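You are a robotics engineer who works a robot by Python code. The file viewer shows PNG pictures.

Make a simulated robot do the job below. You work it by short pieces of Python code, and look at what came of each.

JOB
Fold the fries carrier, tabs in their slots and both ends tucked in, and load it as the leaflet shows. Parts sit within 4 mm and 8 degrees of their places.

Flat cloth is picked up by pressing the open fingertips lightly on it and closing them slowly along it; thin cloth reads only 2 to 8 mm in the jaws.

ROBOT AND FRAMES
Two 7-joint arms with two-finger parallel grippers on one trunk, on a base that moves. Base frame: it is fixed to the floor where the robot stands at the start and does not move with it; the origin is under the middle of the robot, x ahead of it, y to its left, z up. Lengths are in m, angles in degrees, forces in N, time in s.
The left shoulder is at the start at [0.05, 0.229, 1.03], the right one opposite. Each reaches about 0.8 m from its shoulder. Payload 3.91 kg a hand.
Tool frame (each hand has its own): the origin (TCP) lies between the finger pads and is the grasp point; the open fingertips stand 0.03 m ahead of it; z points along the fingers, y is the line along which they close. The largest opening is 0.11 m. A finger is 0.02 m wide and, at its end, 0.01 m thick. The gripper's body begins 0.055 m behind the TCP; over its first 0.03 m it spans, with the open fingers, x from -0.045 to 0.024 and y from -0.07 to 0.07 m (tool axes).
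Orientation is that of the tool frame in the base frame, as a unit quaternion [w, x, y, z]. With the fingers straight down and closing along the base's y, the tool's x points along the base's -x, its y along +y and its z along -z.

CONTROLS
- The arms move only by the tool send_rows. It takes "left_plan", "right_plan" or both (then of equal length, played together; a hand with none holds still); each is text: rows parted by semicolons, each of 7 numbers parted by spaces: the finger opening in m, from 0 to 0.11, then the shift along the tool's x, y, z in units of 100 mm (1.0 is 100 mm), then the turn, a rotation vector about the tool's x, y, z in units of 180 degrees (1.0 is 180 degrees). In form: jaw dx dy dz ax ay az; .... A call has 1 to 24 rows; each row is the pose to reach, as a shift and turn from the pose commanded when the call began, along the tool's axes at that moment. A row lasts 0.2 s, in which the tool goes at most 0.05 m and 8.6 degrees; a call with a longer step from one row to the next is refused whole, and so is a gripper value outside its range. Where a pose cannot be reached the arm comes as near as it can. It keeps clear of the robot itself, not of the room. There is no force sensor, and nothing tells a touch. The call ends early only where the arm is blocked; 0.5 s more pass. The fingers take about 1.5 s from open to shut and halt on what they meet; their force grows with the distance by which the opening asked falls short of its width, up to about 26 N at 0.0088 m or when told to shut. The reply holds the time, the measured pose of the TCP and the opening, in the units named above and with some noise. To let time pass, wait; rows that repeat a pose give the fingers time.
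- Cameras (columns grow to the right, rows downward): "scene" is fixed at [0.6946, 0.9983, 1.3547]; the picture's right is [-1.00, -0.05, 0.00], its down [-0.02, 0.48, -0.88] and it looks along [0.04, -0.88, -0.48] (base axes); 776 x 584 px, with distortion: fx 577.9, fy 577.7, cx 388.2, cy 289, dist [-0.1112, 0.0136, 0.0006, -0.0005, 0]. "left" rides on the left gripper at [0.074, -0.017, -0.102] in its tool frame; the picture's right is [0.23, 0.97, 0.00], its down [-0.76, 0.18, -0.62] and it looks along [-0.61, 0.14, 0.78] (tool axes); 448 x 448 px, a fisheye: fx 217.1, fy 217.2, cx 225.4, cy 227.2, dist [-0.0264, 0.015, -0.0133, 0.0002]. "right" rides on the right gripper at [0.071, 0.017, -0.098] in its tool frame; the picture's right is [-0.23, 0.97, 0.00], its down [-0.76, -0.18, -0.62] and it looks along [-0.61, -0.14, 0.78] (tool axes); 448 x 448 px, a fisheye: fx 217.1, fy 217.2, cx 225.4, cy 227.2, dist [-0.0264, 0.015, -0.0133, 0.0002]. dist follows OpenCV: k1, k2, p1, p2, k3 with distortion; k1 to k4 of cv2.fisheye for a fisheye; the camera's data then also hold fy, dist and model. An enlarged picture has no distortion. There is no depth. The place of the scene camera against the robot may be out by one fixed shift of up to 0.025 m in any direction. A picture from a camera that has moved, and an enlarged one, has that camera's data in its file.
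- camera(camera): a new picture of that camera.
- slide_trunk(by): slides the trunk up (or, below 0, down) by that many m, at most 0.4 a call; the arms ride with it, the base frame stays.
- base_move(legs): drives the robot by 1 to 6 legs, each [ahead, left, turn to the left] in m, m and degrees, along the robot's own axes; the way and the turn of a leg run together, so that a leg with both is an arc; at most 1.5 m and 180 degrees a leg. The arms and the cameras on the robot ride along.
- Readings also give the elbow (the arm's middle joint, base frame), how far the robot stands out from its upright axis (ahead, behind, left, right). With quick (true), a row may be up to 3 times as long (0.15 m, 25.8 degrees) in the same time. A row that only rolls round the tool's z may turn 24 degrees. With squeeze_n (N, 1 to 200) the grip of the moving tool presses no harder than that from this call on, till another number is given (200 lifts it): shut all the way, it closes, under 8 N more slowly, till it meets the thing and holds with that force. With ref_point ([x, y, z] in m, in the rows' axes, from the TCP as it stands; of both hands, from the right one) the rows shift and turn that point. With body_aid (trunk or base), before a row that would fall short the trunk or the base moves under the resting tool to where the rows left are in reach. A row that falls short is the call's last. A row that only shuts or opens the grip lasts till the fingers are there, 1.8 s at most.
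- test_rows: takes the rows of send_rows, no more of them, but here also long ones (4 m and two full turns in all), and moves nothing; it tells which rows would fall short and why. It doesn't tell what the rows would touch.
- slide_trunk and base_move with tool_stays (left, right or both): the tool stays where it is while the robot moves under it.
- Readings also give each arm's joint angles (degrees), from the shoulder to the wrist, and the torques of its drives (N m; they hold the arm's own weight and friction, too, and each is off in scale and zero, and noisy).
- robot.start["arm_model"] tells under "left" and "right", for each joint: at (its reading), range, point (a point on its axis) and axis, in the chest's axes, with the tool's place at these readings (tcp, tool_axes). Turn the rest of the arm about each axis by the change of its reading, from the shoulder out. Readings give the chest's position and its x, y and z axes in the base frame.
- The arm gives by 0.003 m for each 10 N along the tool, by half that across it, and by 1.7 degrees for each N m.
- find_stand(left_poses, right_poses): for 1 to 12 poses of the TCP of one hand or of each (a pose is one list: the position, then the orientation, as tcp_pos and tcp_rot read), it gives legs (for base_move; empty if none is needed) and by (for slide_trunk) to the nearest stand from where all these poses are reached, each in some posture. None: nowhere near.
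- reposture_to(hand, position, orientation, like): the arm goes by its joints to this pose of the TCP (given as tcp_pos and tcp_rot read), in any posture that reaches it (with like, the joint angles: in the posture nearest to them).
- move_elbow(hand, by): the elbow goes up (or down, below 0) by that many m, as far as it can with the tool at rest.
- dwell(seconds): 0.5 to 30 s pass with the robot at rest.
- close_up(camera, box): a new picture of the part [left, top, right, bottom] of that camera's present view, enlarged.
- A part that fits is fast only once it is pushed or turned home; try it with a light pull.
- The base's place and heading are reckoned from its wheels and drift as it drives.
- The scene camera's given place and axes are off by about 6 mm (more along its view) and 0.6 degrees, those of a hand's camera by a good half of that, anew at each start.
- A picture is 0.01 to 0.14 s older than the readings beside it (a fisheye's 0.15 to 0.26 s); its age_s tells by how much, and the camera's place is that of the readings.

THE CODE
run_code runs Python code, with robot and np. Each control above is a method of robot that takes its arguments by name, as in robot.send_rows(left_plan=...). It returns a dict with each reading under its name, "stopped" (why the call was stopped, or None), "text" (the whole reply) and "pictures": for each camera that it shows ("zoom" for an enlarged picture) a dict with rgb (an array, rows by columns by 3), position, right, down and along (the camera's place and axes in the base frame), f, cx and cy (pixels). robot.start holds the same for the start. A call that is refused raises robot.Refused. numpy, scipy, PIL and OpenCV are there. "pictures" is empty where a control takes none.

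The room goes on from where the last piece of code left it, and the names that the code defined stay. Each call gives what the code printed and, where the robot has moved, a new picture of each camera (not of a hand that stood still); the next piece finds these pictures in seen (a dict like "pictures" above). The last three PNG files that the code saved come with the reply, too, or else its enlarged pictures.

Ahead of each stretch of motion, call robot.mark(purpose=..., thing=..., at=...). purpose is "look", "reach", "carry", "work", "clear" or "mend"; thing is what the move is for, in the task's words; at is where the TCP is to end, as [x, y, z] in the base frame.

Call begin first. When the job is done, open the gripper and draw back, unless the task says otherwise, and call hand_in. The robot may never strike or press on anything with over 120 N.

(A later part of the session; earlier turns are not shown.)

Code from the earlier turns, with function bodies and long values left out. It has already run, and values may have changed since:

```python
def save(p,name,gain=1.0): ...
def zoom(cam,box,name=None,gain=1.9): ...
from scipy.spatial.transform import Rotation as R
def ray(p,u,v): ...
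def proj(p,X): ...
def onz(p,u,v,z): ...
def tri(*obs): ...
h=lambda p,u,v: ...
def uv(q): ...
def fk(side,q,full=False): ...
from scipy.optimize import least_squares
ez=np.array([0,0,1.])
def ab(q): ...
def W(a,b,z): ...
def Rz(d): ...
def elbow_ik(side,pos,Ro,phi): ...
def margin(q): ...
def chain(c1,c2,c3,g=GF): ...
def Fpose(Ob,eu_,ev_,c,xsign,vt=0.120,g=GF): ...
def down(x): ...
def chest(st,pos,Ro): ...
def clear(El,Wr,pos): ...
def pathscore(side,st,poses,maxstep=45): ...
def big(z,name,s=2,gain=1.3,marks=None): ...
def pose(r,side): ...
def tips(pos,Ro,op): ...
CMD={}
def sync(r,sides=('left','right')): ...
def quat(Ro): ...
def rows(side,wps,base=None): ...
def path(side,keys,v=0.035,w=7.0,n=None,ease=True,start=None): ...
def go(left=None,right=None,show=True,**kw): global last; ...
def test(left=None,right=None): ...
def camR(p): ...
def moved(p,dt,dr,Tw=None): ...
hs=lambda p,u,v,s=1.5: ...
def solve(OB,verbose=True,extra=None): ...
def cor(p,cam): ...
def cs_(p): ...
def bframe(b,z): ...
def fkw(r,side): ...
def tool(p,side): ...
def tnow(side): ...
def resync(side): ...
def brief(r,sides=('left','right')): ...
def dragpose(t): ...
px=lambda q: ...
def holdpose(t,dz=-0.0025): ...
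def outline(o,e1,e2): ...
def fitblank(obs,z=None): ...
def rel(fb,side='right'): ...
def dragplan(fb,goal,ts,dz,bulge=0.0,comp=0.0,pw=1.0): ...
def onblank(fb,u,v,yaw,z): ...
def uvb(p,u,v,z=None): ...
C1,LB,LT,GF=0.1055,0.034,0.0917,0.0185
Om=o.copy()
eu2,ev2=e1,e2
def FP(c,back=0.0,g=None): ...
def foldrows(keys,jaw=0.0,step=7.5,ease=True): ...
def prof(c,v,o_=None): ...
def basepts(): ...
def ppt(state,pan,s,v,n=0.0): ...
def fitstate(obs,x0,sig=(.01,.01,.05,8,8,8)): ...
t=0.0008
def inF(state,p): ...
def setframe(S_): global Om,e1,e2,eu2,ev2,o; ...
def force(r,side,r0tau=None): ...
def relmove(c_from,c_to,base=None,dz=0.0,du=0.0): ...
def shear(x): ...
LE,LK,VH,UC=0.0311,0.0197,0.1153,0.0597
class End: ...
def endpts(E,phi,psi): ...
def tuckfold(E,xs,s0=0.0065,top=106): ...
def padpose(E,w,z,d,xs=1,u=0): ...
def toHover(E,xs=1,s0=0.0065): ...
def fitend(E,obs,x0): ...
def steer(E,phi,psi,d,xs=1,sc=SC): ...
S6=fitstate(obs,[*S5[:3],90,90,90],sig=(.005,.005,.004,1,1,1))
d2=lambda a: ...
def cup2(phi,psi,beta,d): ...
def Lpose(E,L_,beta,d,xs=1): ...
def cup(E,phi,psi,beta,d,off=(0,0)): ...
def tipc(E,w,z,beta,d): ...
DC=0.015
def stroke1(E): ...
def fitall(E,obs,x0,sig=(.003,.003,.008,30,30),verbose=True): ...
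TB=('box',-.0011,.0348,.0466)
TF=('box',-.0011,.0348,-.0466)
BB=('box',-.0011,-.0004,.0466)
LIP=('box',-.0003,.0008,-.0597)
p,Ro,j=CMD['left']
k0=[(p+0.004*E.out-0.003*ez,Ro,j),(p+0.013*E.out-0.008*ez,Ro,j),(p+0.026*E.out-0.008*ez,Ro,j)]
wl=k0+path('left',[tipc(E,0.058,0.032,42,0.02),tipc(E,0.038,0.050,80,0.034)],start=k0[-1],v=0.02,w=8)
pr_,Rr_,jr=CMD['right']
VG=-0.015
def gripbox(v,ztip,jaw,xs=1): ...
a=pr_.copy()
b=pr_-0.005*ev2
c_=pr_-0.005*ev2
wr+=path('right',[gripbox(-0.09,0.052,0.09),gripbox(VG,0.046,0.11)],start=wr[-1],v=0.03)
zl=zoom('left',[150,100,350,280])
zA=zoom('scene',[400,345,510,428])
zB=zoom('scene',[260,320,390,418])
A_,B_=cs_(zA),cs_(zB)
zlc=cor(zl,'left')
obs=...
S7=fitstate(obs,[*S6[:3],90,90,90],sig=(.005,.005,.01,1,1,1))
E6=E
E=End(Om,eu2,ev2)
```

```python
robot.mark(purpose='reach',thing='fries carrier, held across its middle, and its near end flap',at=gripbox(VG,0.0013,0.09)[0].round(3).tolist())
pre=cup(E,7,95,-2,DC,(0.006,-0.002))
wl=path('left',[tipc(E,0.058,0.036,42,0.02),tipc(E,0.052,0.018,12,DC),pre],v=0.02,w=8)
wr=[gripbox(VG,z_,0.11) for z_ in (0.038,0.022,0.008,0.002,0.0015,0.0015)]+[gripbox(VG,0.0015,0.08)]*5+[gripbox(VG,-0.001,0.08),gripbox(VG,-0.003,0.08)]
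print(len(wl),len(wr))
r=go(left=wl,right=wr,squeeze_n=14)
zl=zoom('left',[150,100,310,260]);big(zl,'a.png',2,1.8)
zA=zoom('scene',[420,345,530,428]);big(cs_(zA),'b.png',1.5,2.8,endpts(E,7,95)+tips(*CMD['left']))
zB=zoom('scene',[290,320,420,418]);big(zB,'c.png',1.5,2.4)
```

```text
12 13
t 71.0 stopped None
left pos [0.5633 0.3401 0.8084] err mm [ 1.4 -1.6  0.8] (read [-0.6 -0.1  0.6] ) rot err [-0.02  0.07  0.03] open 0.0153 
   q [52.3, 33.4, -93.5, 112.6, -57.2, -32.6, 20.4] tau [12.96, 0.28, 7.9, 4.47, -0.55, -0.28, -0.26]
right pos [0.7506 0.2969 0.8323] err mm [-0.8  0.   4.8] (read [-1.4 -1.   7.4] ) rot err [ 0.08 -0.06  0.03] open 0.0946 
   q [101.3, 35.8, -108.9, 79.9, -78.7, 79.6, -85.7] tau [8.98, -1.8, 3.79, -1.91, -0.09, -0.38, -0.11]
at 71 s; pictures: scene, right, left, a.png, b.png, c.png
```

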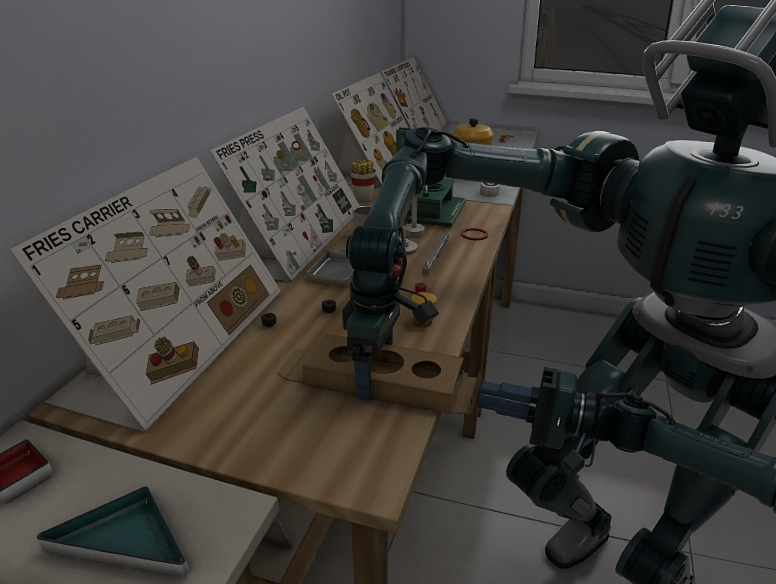

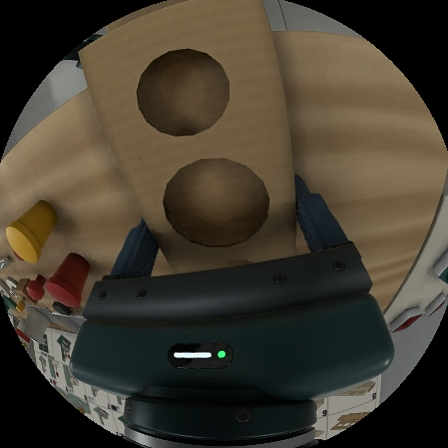

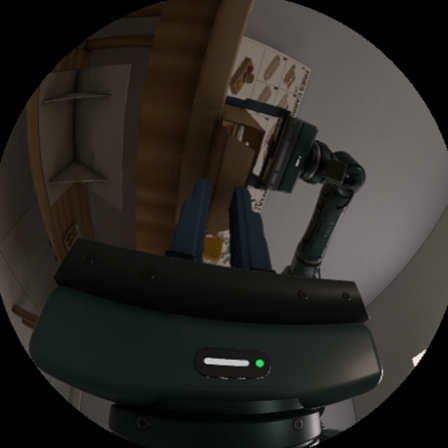

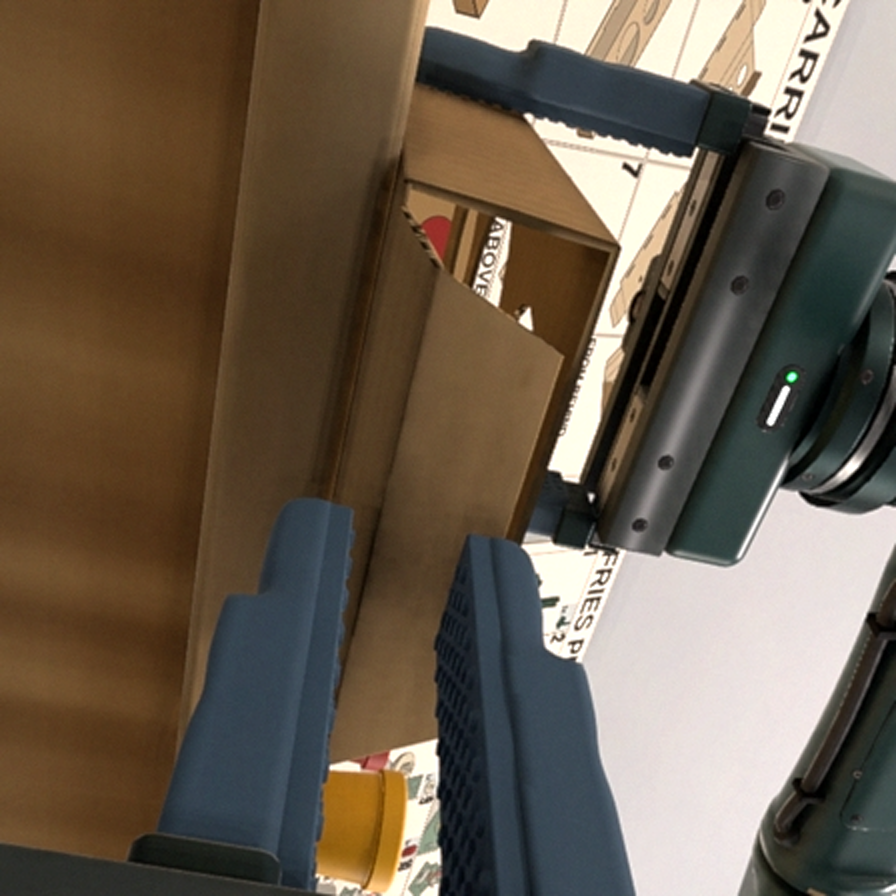

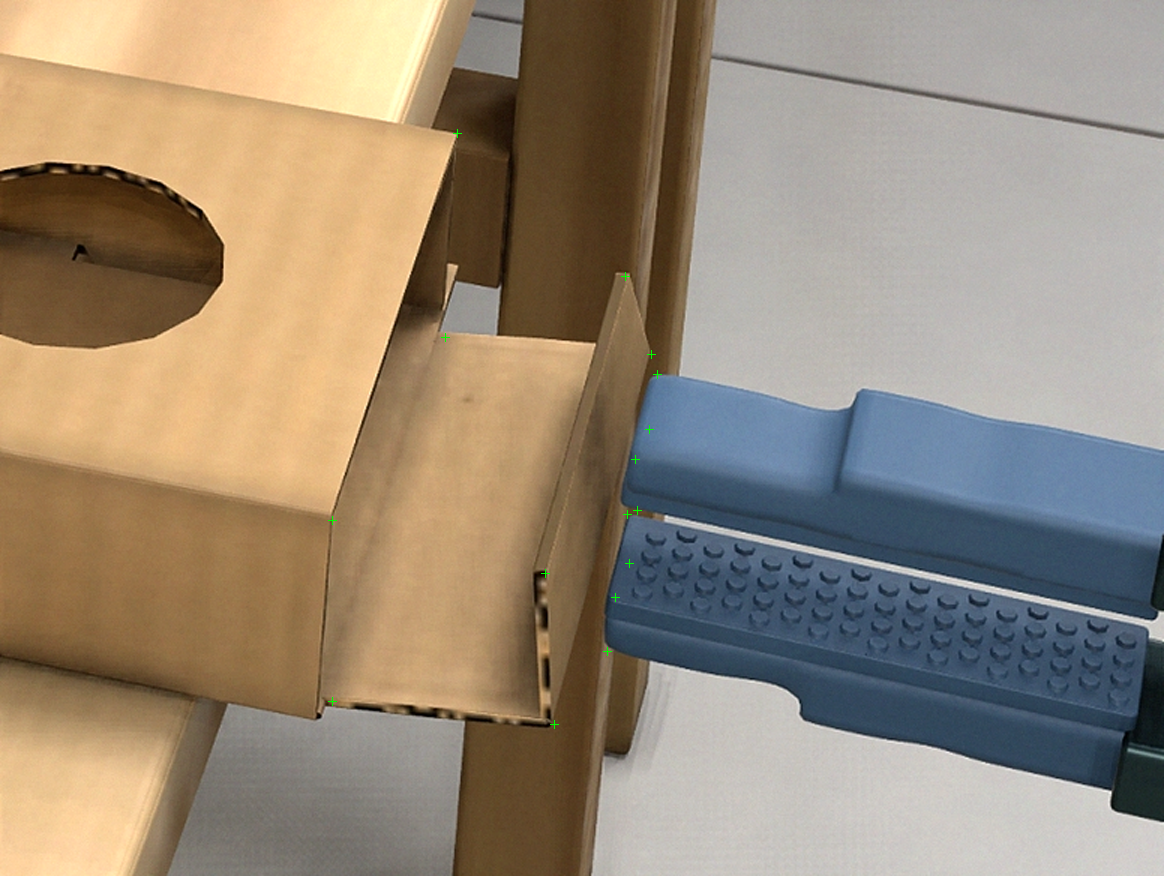

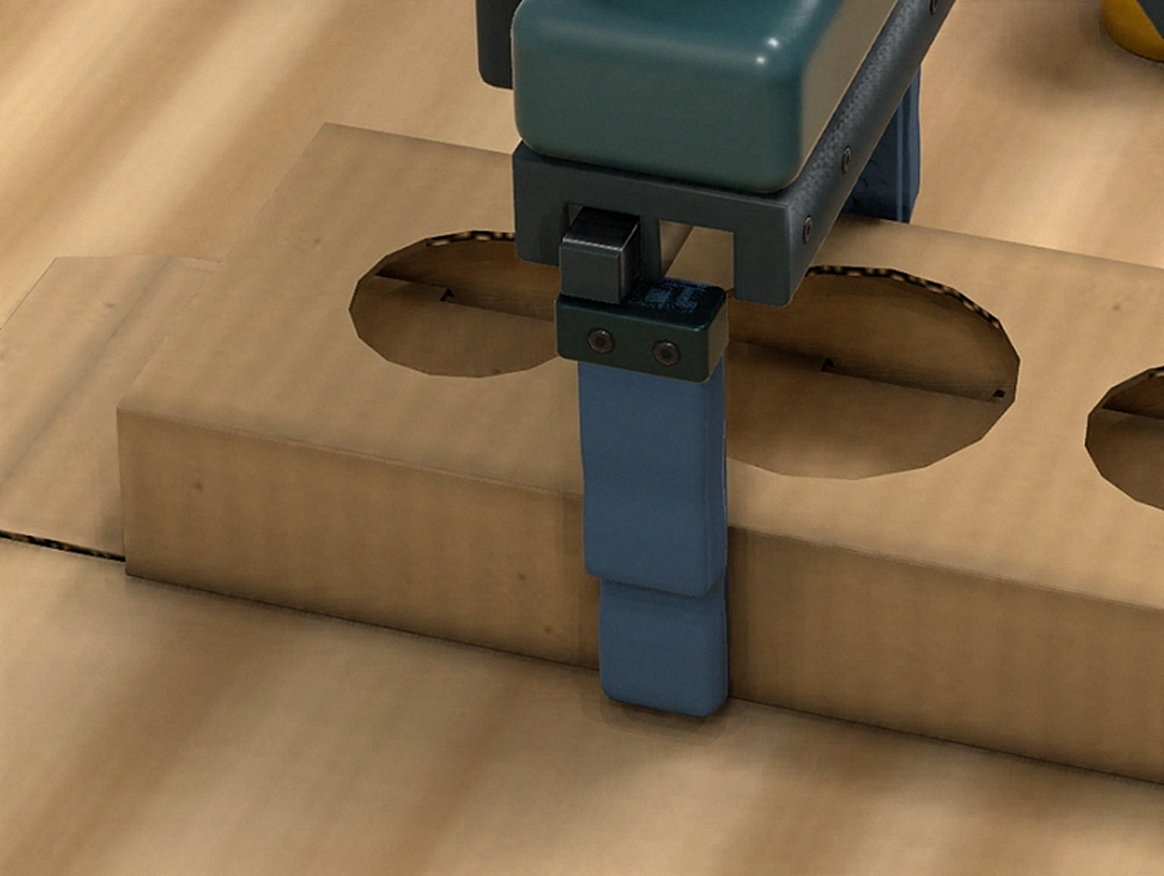

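```python
wp=[cup(E,*c,DC,off) for c,off in [((7,95,-2),(0.001,-0.002)),((8,101,-2),(0,-0.0007)),((14,104,0),(0,0)),((24,106,6),(0,0)),((35,108,13),(0,0)),((44,110,18.5),(0,0)),((48,110,21),(0,0))]]
robot.mark(purpose='work',thing='tuck in the near end',at=wp[-1][0].round(3).tolist())
r=go(left=wp,squeeze_n=200)
zl=zoom('left',[170,100,310,240]);big(cor(zl,'left'),'a.png',2,1.8,endpts(E,48,110))
zA=zoom('scene',[420,345,530,428]);big(cs_(zA),'b.png',1.5,2.8,endpts(E,48,110))
```

```text
t 72.8 stopped None
left pos [0.5856 0.3359 0.8322] err mm [-0.4 -0.  -0.7] (read [-1.5  0.1 -0.5] ) rot err [ 0.19 -0.09  0.1 ] open 0.0158 
   q [82.8, 26.8, -108.4, 117.2, -2.2, -39.2, -0.4] tau [16.58, -0.63, 10.09, 0.14, -0.79, 0.05, -0.15]
at 73 s; pictures: scene, left, a.png, b.png
```

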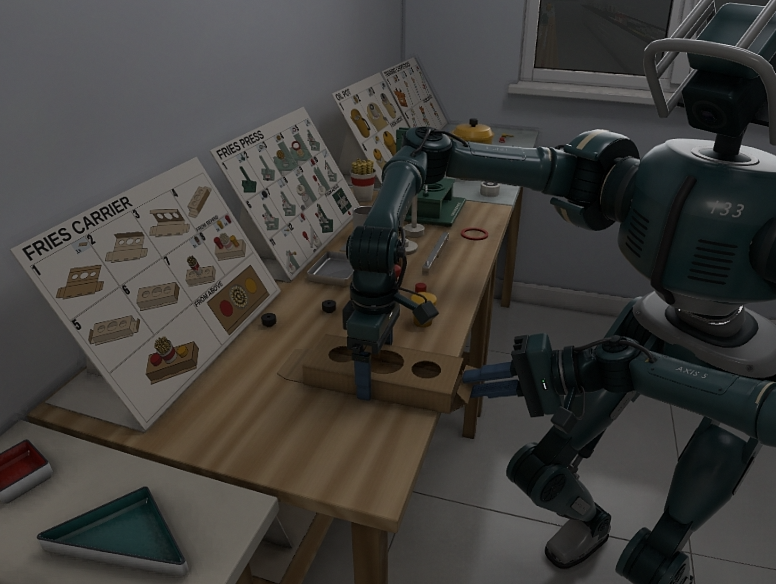

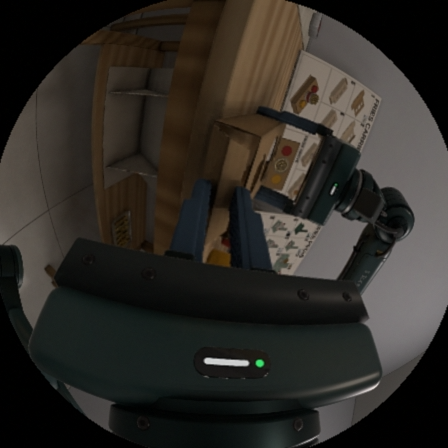

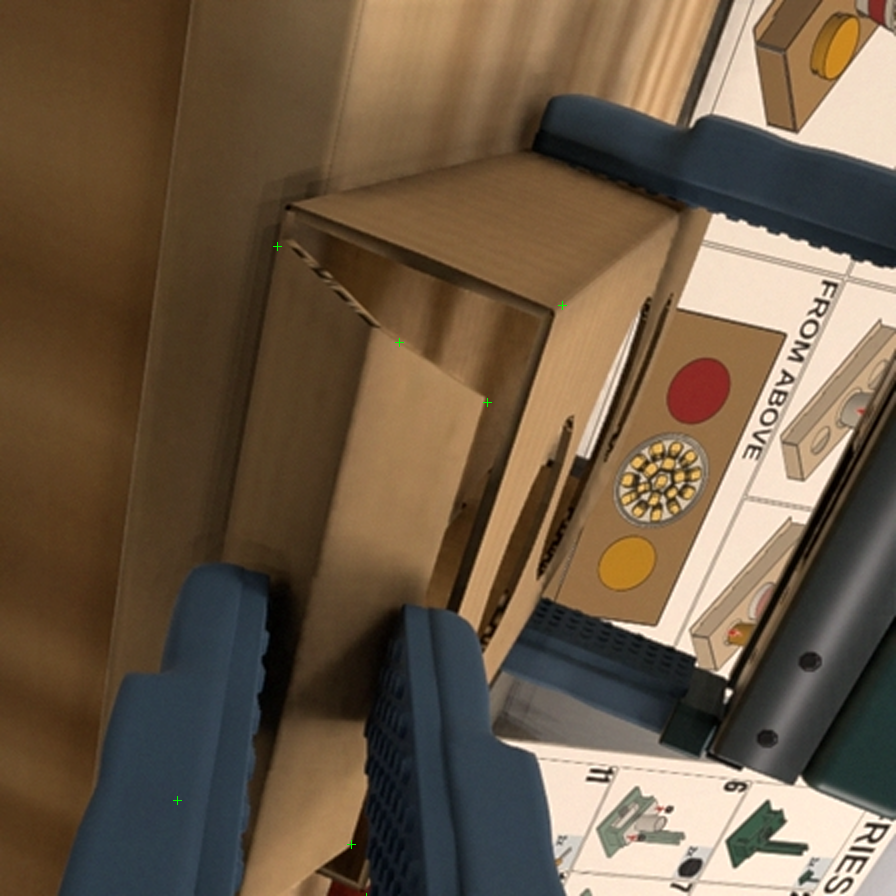

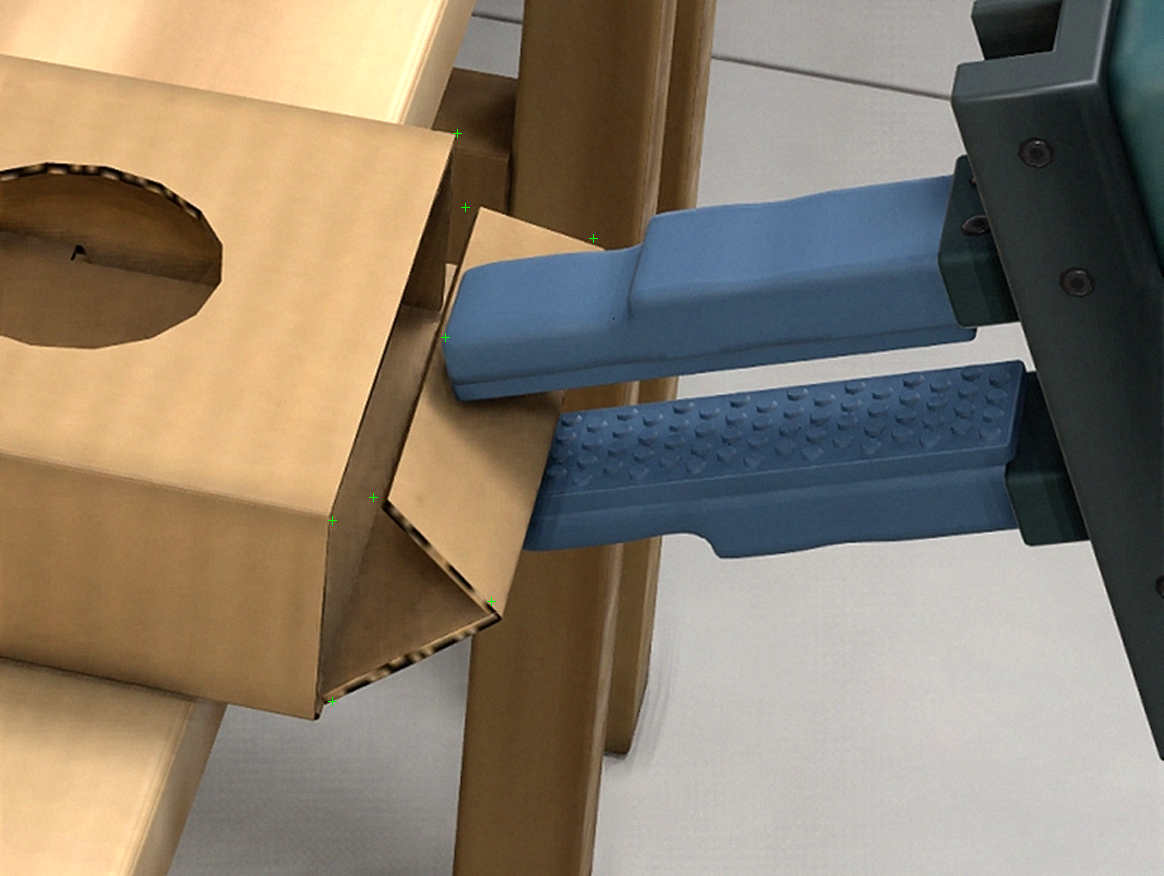

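```python
A_=cs_(zA);zlc=cor(zl,'left')
x=fitall(E,[(TB,hs(A_,329,514),2),(TF,hs(A_,455,133),2),(BB,hs(A_,316,719),2),(('tuck',0,t,.0428),hs(A_,501,616),2),(('tuck',LK,t,.0348),hs(A_,388,499),1.5),(('tuck',LK,t,-.0348),hs(A_,480,207),1.5),
(TB,h(zlc,555,311),3),(BB,h(zlc,288,206),3),(('tuck',0,t,.0428),h(zlc,374,328),3),(('tuck',LK,t,.0348),h(zlc,487,400),3)],[0,0,0,42,112],sig=(.002,.002,.001,30,30))
print([np.round(np.array(v)*1000,1) for v in cup2(x[3],x[4],21,0.0158)[:2]],[np.round(np.array(v)*1000,1) for v in cup2(48,110,21,DC)[:2]])
```

```text
du,dw,dz [-0.2 -0.7 -0.2] phi,psi [ 43.  110.5] sd [0.7 0.3 0.5] [0.6 1.1] cam [-0.3 -0.3  0.4] 
res [-0.5  1.8 -0.8 -0.1 -0.7 -0.1  0.5 -2.   0.9 -0.1  0.2  0.6  0.8 -1.7 -0.8 -0.1  1.   1.4 -1.   0.6] tip 5.5 30.7
[array([15.8, 13.6]), array([10.1, 28.4])] [array([14.4, 14.7]), array([ 9. , 28.8])]
at 73 s; pictures: none, as the robot has not moved
```

```python
def stroke2(E,off):
    off=np.array(off);wp=[cup(E,*c,DC,off*k) for c,k in (((51,111,22.5),0.6),((56,111,25),1),((60,111,26.5),1),((62,110,27),1))]
    return wp+[Lpose(E,np.array(L_)+off,27,DC) for L_ in ((0.0095,0.0205),(0.0075,0.0240),(0.005,0.025))]
OFF=(-0.0016,0.0006)
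wp=stroke2(E,OFF)
r=go(left=wp)
zl=zoom('left',[170,100,310,240]);big(zl,'a.png',2,1.8)
zA=zoom('scene',[400,345,510,428]);big(zA,'b.png',1.5,2.8)
```

```text
t 74.9 stopped None
left pos [0.5964 0.333  0.8458] err mm [-2.2  0.  -0.6] (read [-4.1  2.1 -1.2] ) rot err [0.22 1.01 0.17] open 0.0172 
   q [92.6, 22.5, -111.5, 115.4, 14.0, -38.3, -3.6] tau [20.42, -2.71, 15.88, -2.14, -1.94, 0.48, -0.23]
at 75 s; pictures: scene, right, left, a.png, b.png
```

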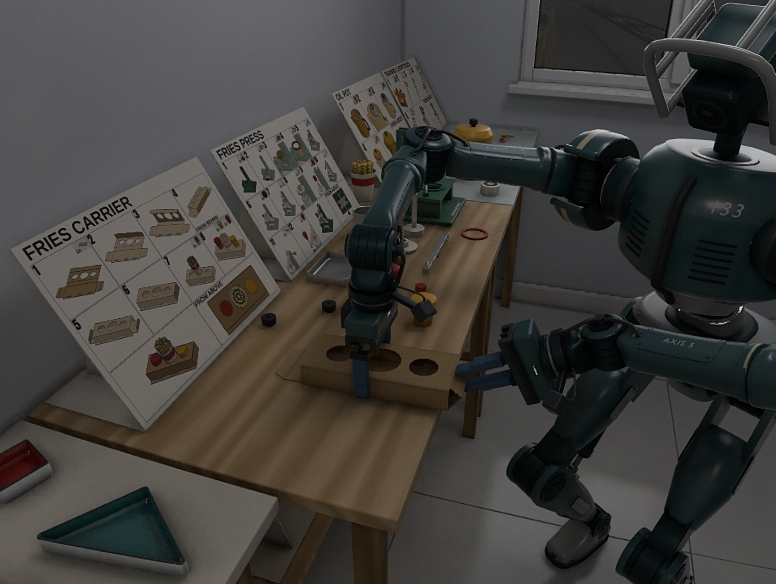

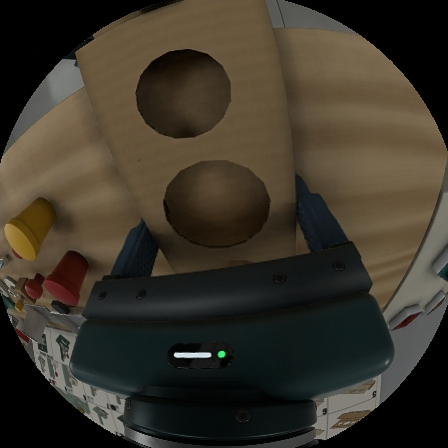

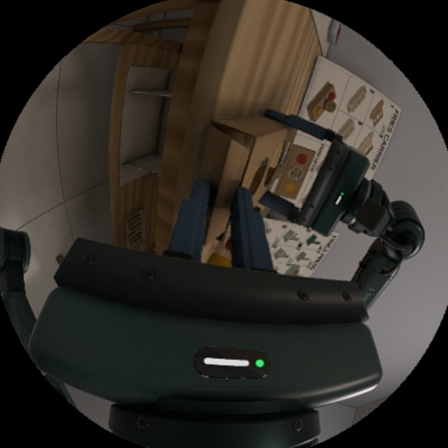

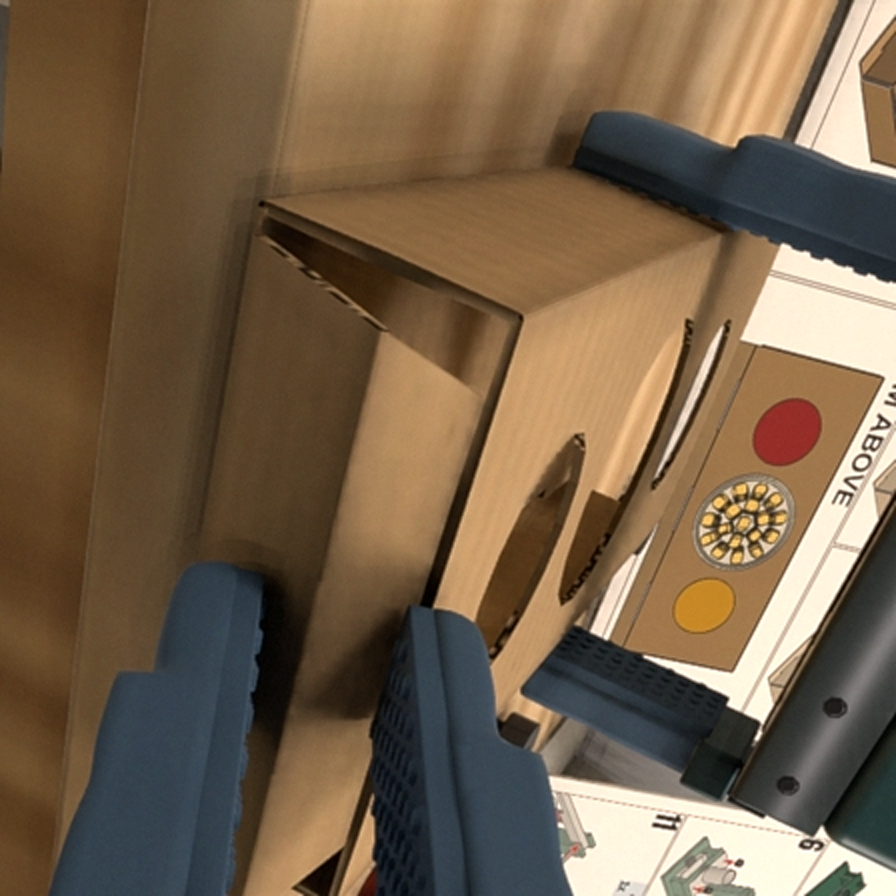

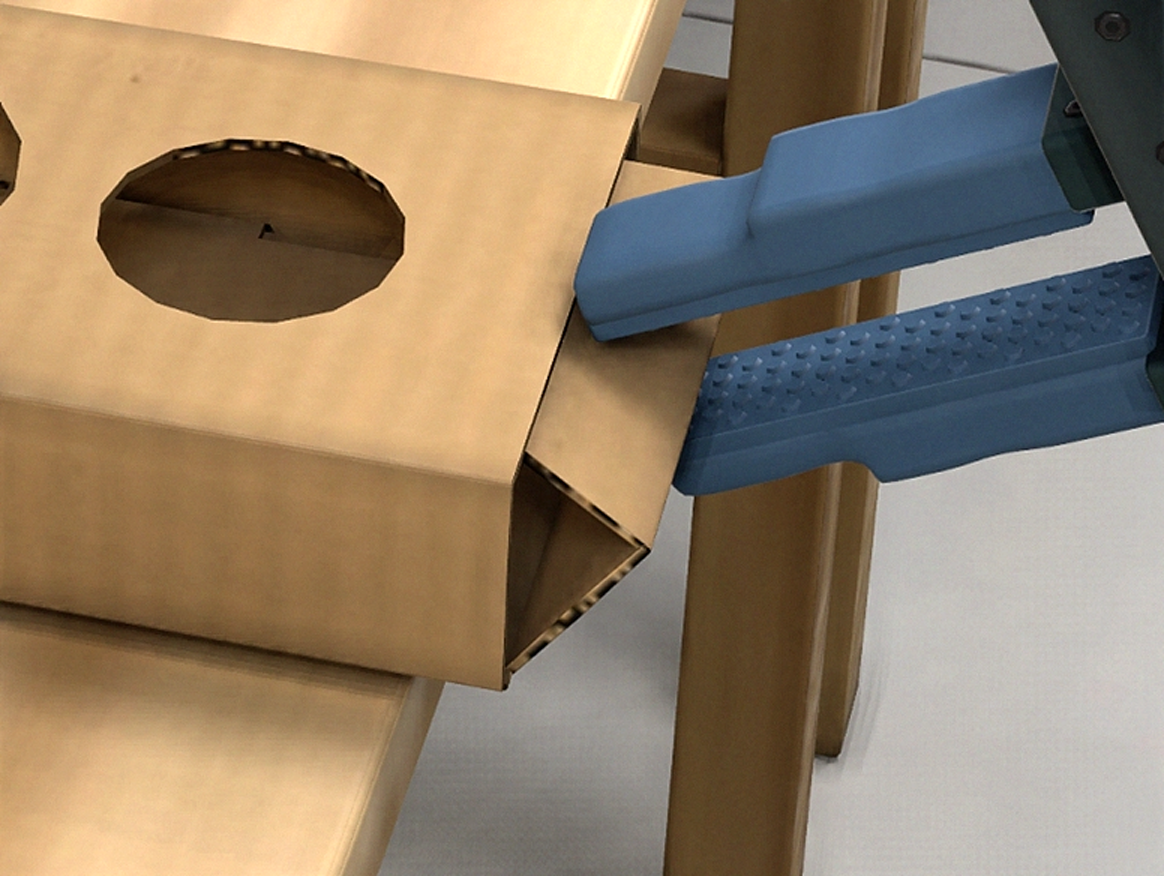

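```python
A_=cs_(zA);zlc=cor(zl,'left')
x=fitall(E,[(TB,hs(A_,513,483),2),(TF,hs(A_,640,103),2),(BB,hs(A_,504,690),2),(('tuck',0,t,.0428),hs(A_,651,548),2),(('tuck',LK,t,.0348),hs(A_,527,451),2),(('tuck',LK,t,-.0348),hs(A_,626,160),2),
(TB,h(zlc,524,317),3),(BB,h(zlc,261,203),3),(('tuck',0,t,.0428),h(zlc,383,331),3),(('tuck',LK,t,.0348),h(zlc,476,393),3)],[0,-.004,0.003,55,105],sig=(.003,.004,.004,30,30))
for nm,o1,o2 in (('U',hs(A_,601,343),h(zlc,412,606)),('L',hs(A_,676,472),h(zlc,263,576))):
    q,e=tri(o1,o2);d=q-E.O-x[1]*E.out-x[2]*ez;print(nm,round(1000*d@E.out,1),round(1000*d[2],1),round(1000*d@eu2,1),np.round(e,4))
zz=zoom('scene',[440,375,476,402]);big(zz,'a.png',1.5,3.0)
zz2=zoom('left',[220,135,270,185]);big(zz2,'b.png',2,2.2)
print(r['right_joint torques'],r['right_tcp_pos'],r['right_opening'])
```

```text
du,dw,dz [ 0.2 -3.6  5. ] phi,psi [ 55.5 107.5] sd [0.8 0.3 0.7] [0.6 1.3] cam [-0.7  0.5 -1. ] 
res [-0.6  1.5 -0.2 -0.4 -0.1 -0.1  0.6 -1.6  0.6 -0.3 -0.5  0.6  0.6 -2.2 -0.7 -0.4 -0.3  1.1 -0.4  1.2] tip -1.0 32.2
U 3.7 34.7 10.8 [0.0008 0.0008]
L 15.8 18.3 13.1 [0.0022 0.0022]
[7.77, -4.46, 3.5, 0.64, 1.38, -0.35, 0.15] [0.7544, 0.2978, 0.8348] 0.0946
at 75 s; pictures: a.png, b.png
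```

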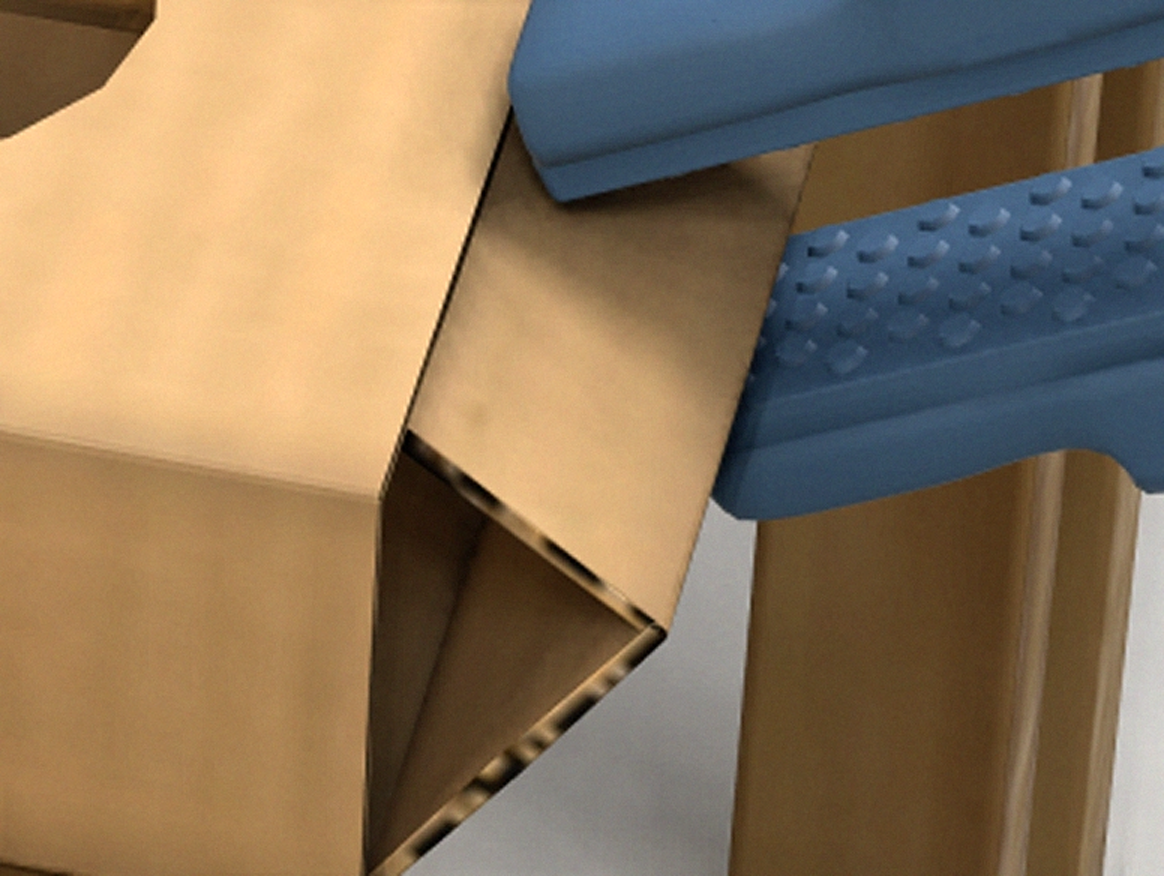

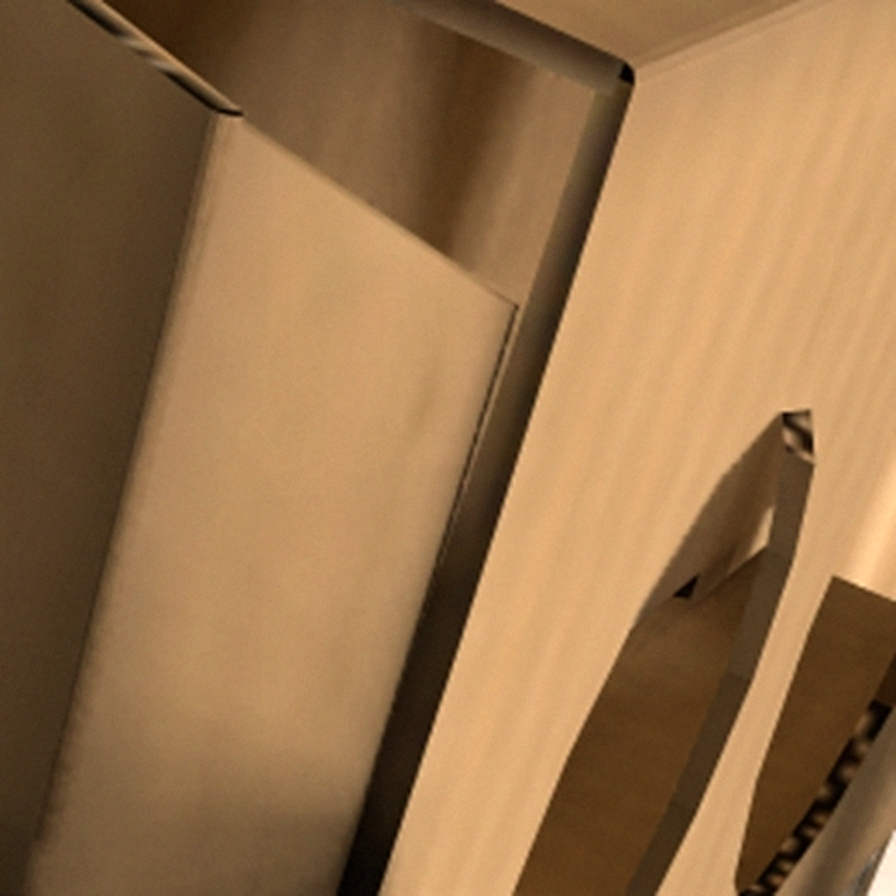

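```python
for c in [(50,117,22),(56,117,22),(62,116,22),(66,114,22),(68,112,22)]:
    L_,U,sL,sU,tp=cup2(*c,0.0158);print(c,'L',(L_*1000).round(1),'U',(U*1000).round(1),'sL %.1f sU %.1f'%(sL*1000,sU*1000),'tip',(tp*1000).round(1),'clr %.1f'%(1000*(U[0]-(0.0348-U[1])*np.tan(np.radians(c[2])))+1.1))
robot.mark(purpose='mend',thing='tuck in the near end',at=cup(E,57,117,22,DC,OFF)[0].round(3).tolist())
wp=[Lpose(E,L_,b,DC) for L_,b in (((0.007,0.0235),27),((0.0115,0.0205),26),((0.0122,0.018),25),((0.0115,0.0155),23.5))]+[cup(E,55,117,22,DC,OFF)]
print(cup2(55,117,22,DC)[0]+OFF)
r=go(left=wp)
zl=zoom('left',[170,100,310,240]);big(zl,'a.png',2,1.8)
zA=zoom('scene',[400,345,510,428]);big(zA,'b.png',1.5,2.8)
```

```text
(50, 117, 22) L [12.1 13.2] U [ 6.2 27.8] sL 17.9 sU 14.4 tip [ 1. 29.] clr 4.5
(56, 117, 22) L [10.1 13.6] U [ 4.2 28.2] sL 16.9 sU 13.4 tip [-2.1 29. ] clr 2.6
(62, 116, 22) L [ 8.4 14. ] U [ 2.4 28.7] sL 16.3 sU 12.2 tip [-5.1 28.9] clr 1.1
(66, 114, 22) L [ 7.4 14.6] U [ 1.4 29.2] sL 16.3 sU 11.2 tip [-7.1 29.2] clr 0.3
(68, 112, 22) L [ 6.9 15. ] U [ 1.  29.6] sL 16.5 sU 10.7 tip [-8.  29.6] clr 0.0
[0.0093 0.0147]
t 76.3 stopped None
left pos [0.5896 0.3337 0.8335] err mm [-1.7 -1.   0.1] (read [-1.3  0.7 -0.1] ) rot err [0.08 0.02 0.  ] open 0.0155 
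   q [84.1, 25.7, -108.5, 116.2, 0.7, -38.8, -1.3] tau [15.35, -0.44, 9.38, -0.13, -0.63, 0.02, -0.23]
at 76 s; pictures: scene, left, a.png, b.png
```

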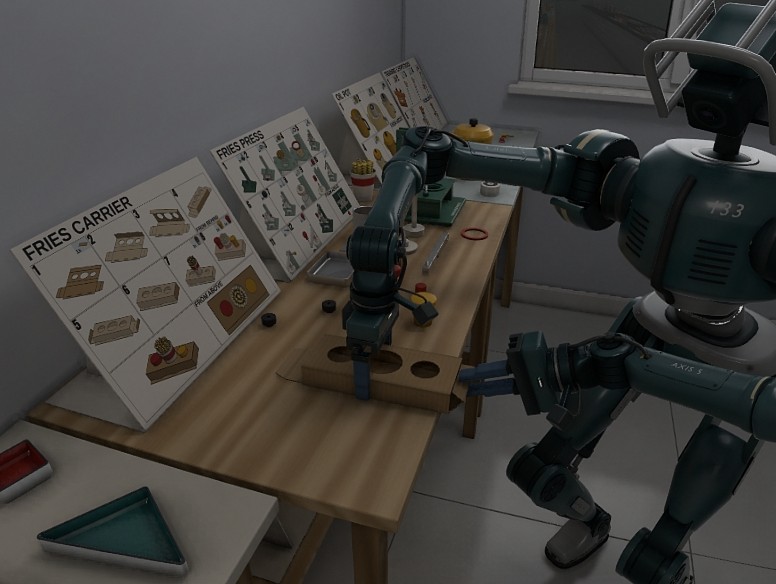

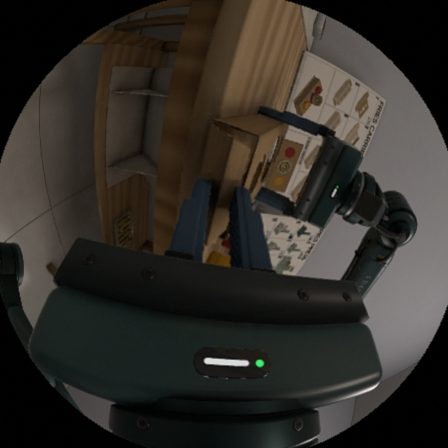

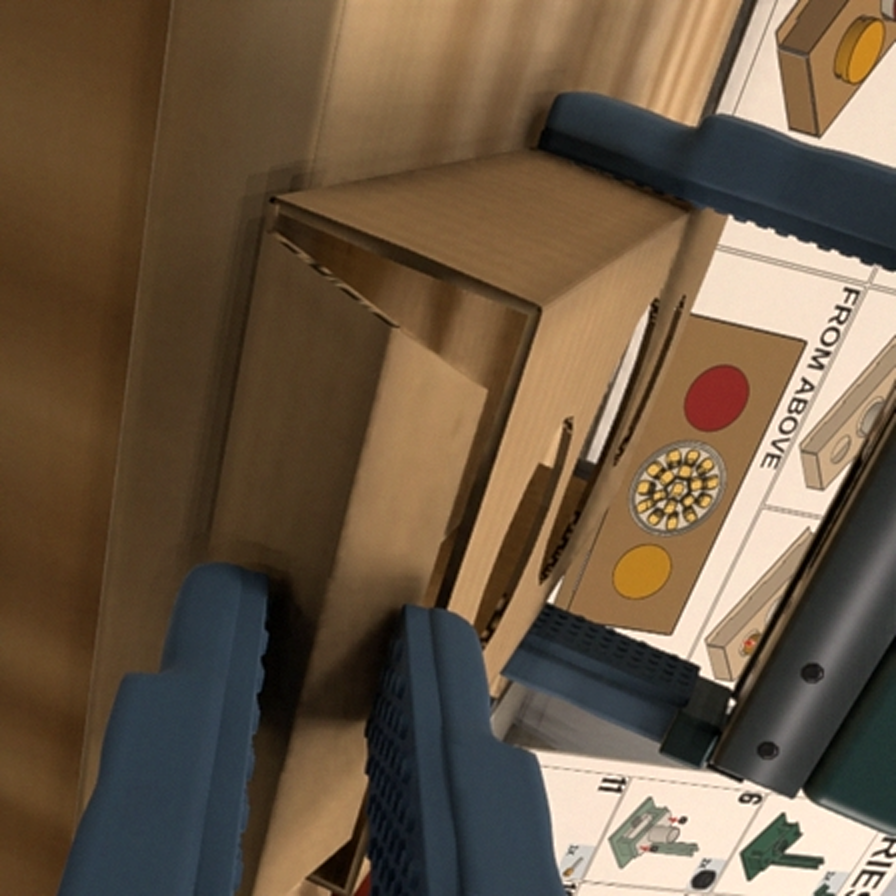

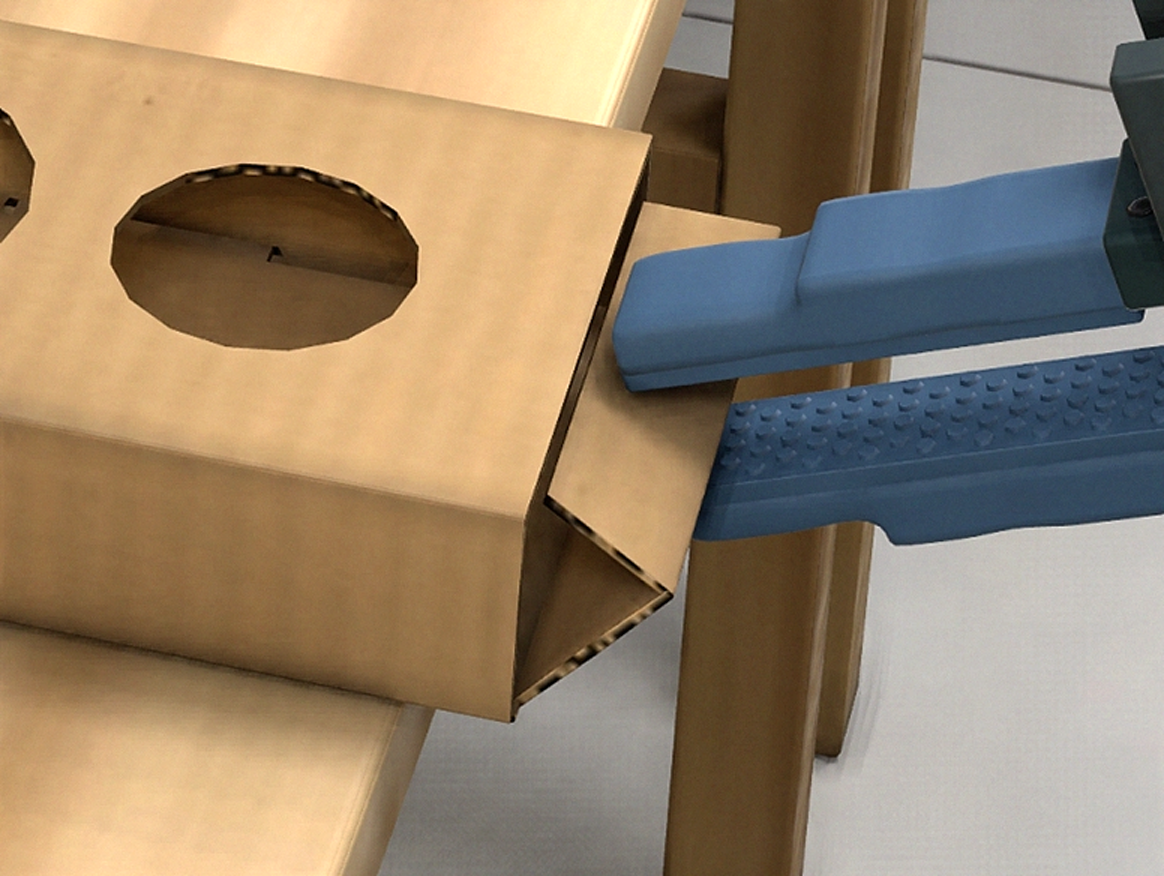

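```python
A_=cs_(zA);zlc=cor(zl,'left')
x=fitall(E,[(TB,hs(A_,526,514),2),(TF,hs(A_,652,135),2),(BB,hs(A_,511,722),2),(('tuck',0,t,.0428),hs(A_,673,593),2),(('tuck',LK,t,.0348),hs(A_,549,494),2),(('tuck',LK,t,-.0348),hs(A_,645,202),2),(('tuck',0,t,-.0428),hs(A_,780,229),2),
(TB,h(zlc,542,308),3),(BB,h(zlc,273,199),3),(('tuck',0,t,.0428),h(zlc,394,328),3),(('tuck',LK,t,.0348),h(zlc,486,389),3)],[0,-.002,0.0,55,112],sig=(.003,.004,.002,30,30))
for nm,o1,o2 in (('U',hs(A_,631,391),h(zlc,404,605)),):
    q,e=tri(o1,o2);d=q-E.O-x[1]*E.out-x[2]*ez;print(nm,round(1000*d@E.out,1),round(1000*d[2],1),round(1000*d@eu2,1),np.round(e,4))
print([np.round(np.array(v)*1000,1) for v in cup2(x[3],x[4],22,0.0155)[:2]])
```

```text
du,dw,dz [-0.9 -2.7 -1.2] phi,psi [ 51.6 111.4] sd [0.8 0.3 0.6] [0.6 1.2] cam [-0.3 -0.1  0.1] 
res [-0.7  2.5 -0.5 -0.2 -0.5 -0.3  0.5 -1.3  1.1 -0.2  0.3  0.4 -0.3 -0.8  0.8 -1.8 -0.6  0.   0.8  1.2 -1.2  0.6] tip 0.7 30.9
U 7.0 30.7 8.1 [0.0001 0.0001]
[array([12.6, 14.7]), array([ 6.8, 29. ])]
at 76 s; pictures: none, as the robot has not moved
```

```python
p,Ro,j=CMD['left'];o_=E.out
wp=[(p+dw*o_+dz*ez,Ro,j) for dw,dz in ((-0.0015,-0.0004),(-0.0035,-0.0004),(-0.005,-0.0003),(-0.005,0),(-0.005,0.002),(-0.005,0.006),(-0.0055,0.009))]
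r=go(left=wp)
zl=zoom('left',[170,100,310,240]);big(zl,'a.png',2,1.8)
zA=zoom('scene',[400,345,510,428]);big(zA,'b.png',1.5,2.8)
```

```text
t 78.1 stopped None
left pos [0.5979 0.332  0.8428] err mm [ 1.4 -1.5  0.4] (read [ 0.1 -0.5  0.7] ) rot err [0.23 0.09 0.14] open 0.0155 
   q [85.6, 24.5, -108.1, 115.5, 3.0, -38.9, -1.7] tau [17.11, -0.66, 10.97, 0.55, -0.86, 0.01, -0.16]
at 78 s; pictures: scene, left, a.png, b.png
```

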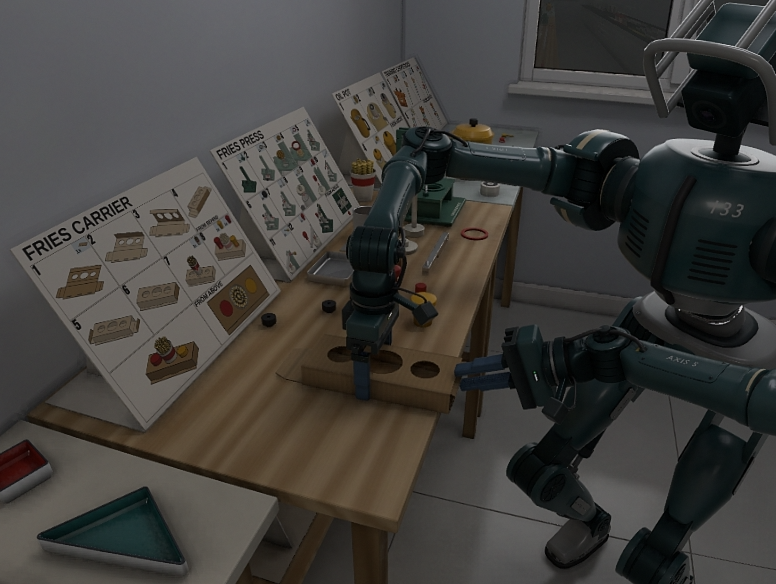

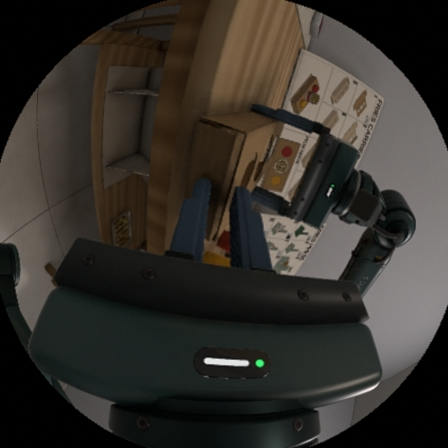

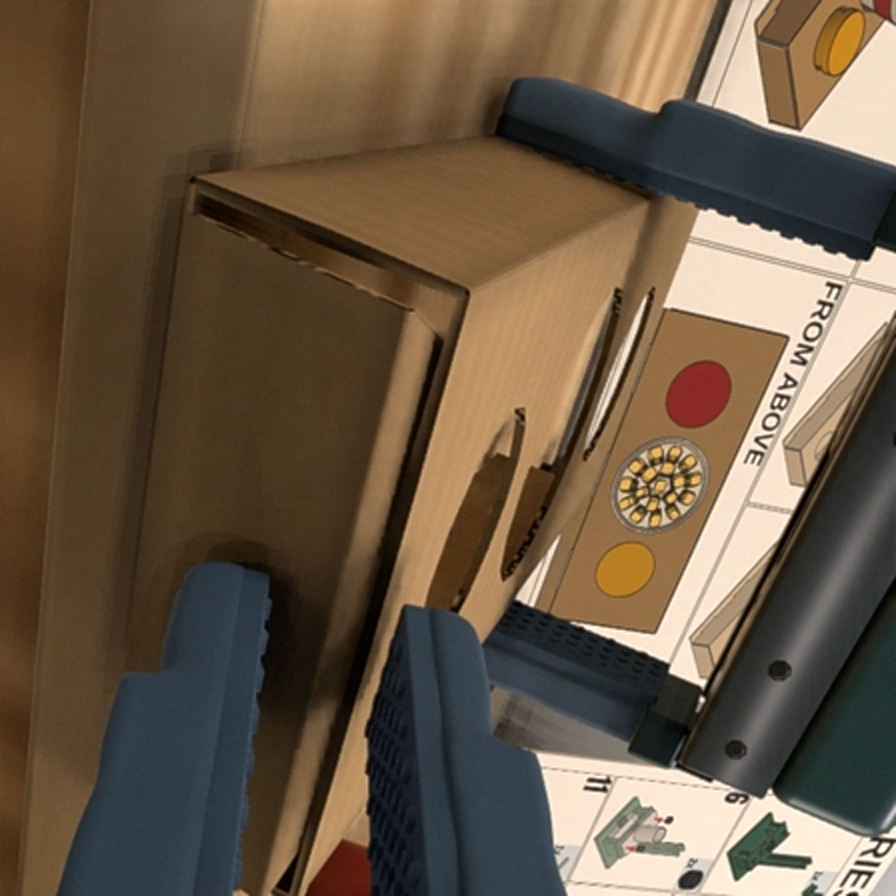

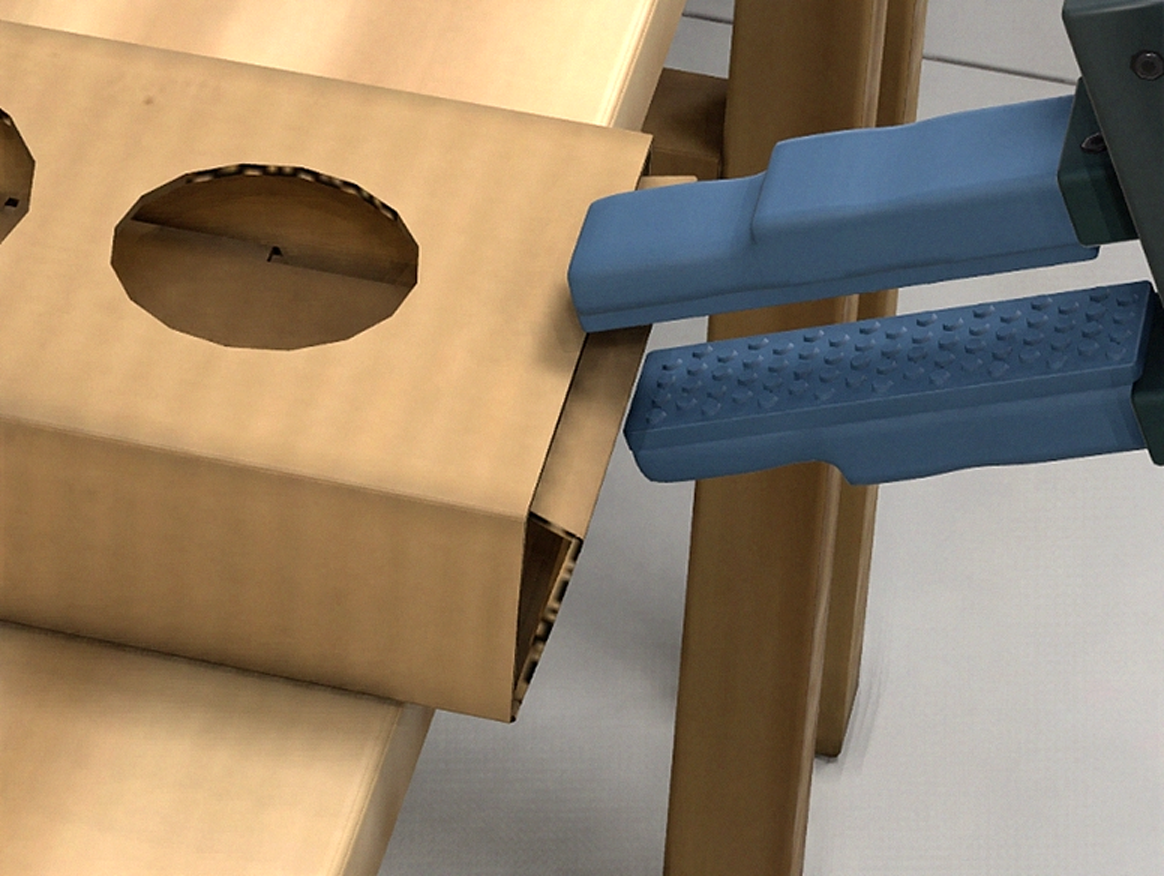

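```python
p,Ro,j=CMD['left']
robot.mark(purpose='work',thing='tuck in the near end',at=(p-0.0068*o_).round(3).tolist())
wp=[(p+dw*o_+dz*ez,Ro,j) for dw,dz in ((-0.002,0.0005),(-0.005,0.0005),(-0.0068,0.0005))]
r=go(left=wp)
zl=zoom('left',[170,100,310,240]);big(zl,'a.png',2,1.8)
zA=zoom('scene',[400,345,510,428]);big(zA,'b.png',1.5,2.8)
```

```text
t 78.9 stopped None
left pos [0.601  0.3313 0.8431] err mm [-2.2 -0.6  0.2] (read [-2.   1.1 -0.3] ) rot err [ 0.14  0.22 -0.05] open 0.0156 
   q [85.9, 23.8, -108.0, 114.5, 3.7, -38.4, -1.9] tau [17.62, -1.08, 11.05, -1.09, -0.92, 0.01, -0.25]
at 79 s; pictures: scene, left, a.png, b.png
```

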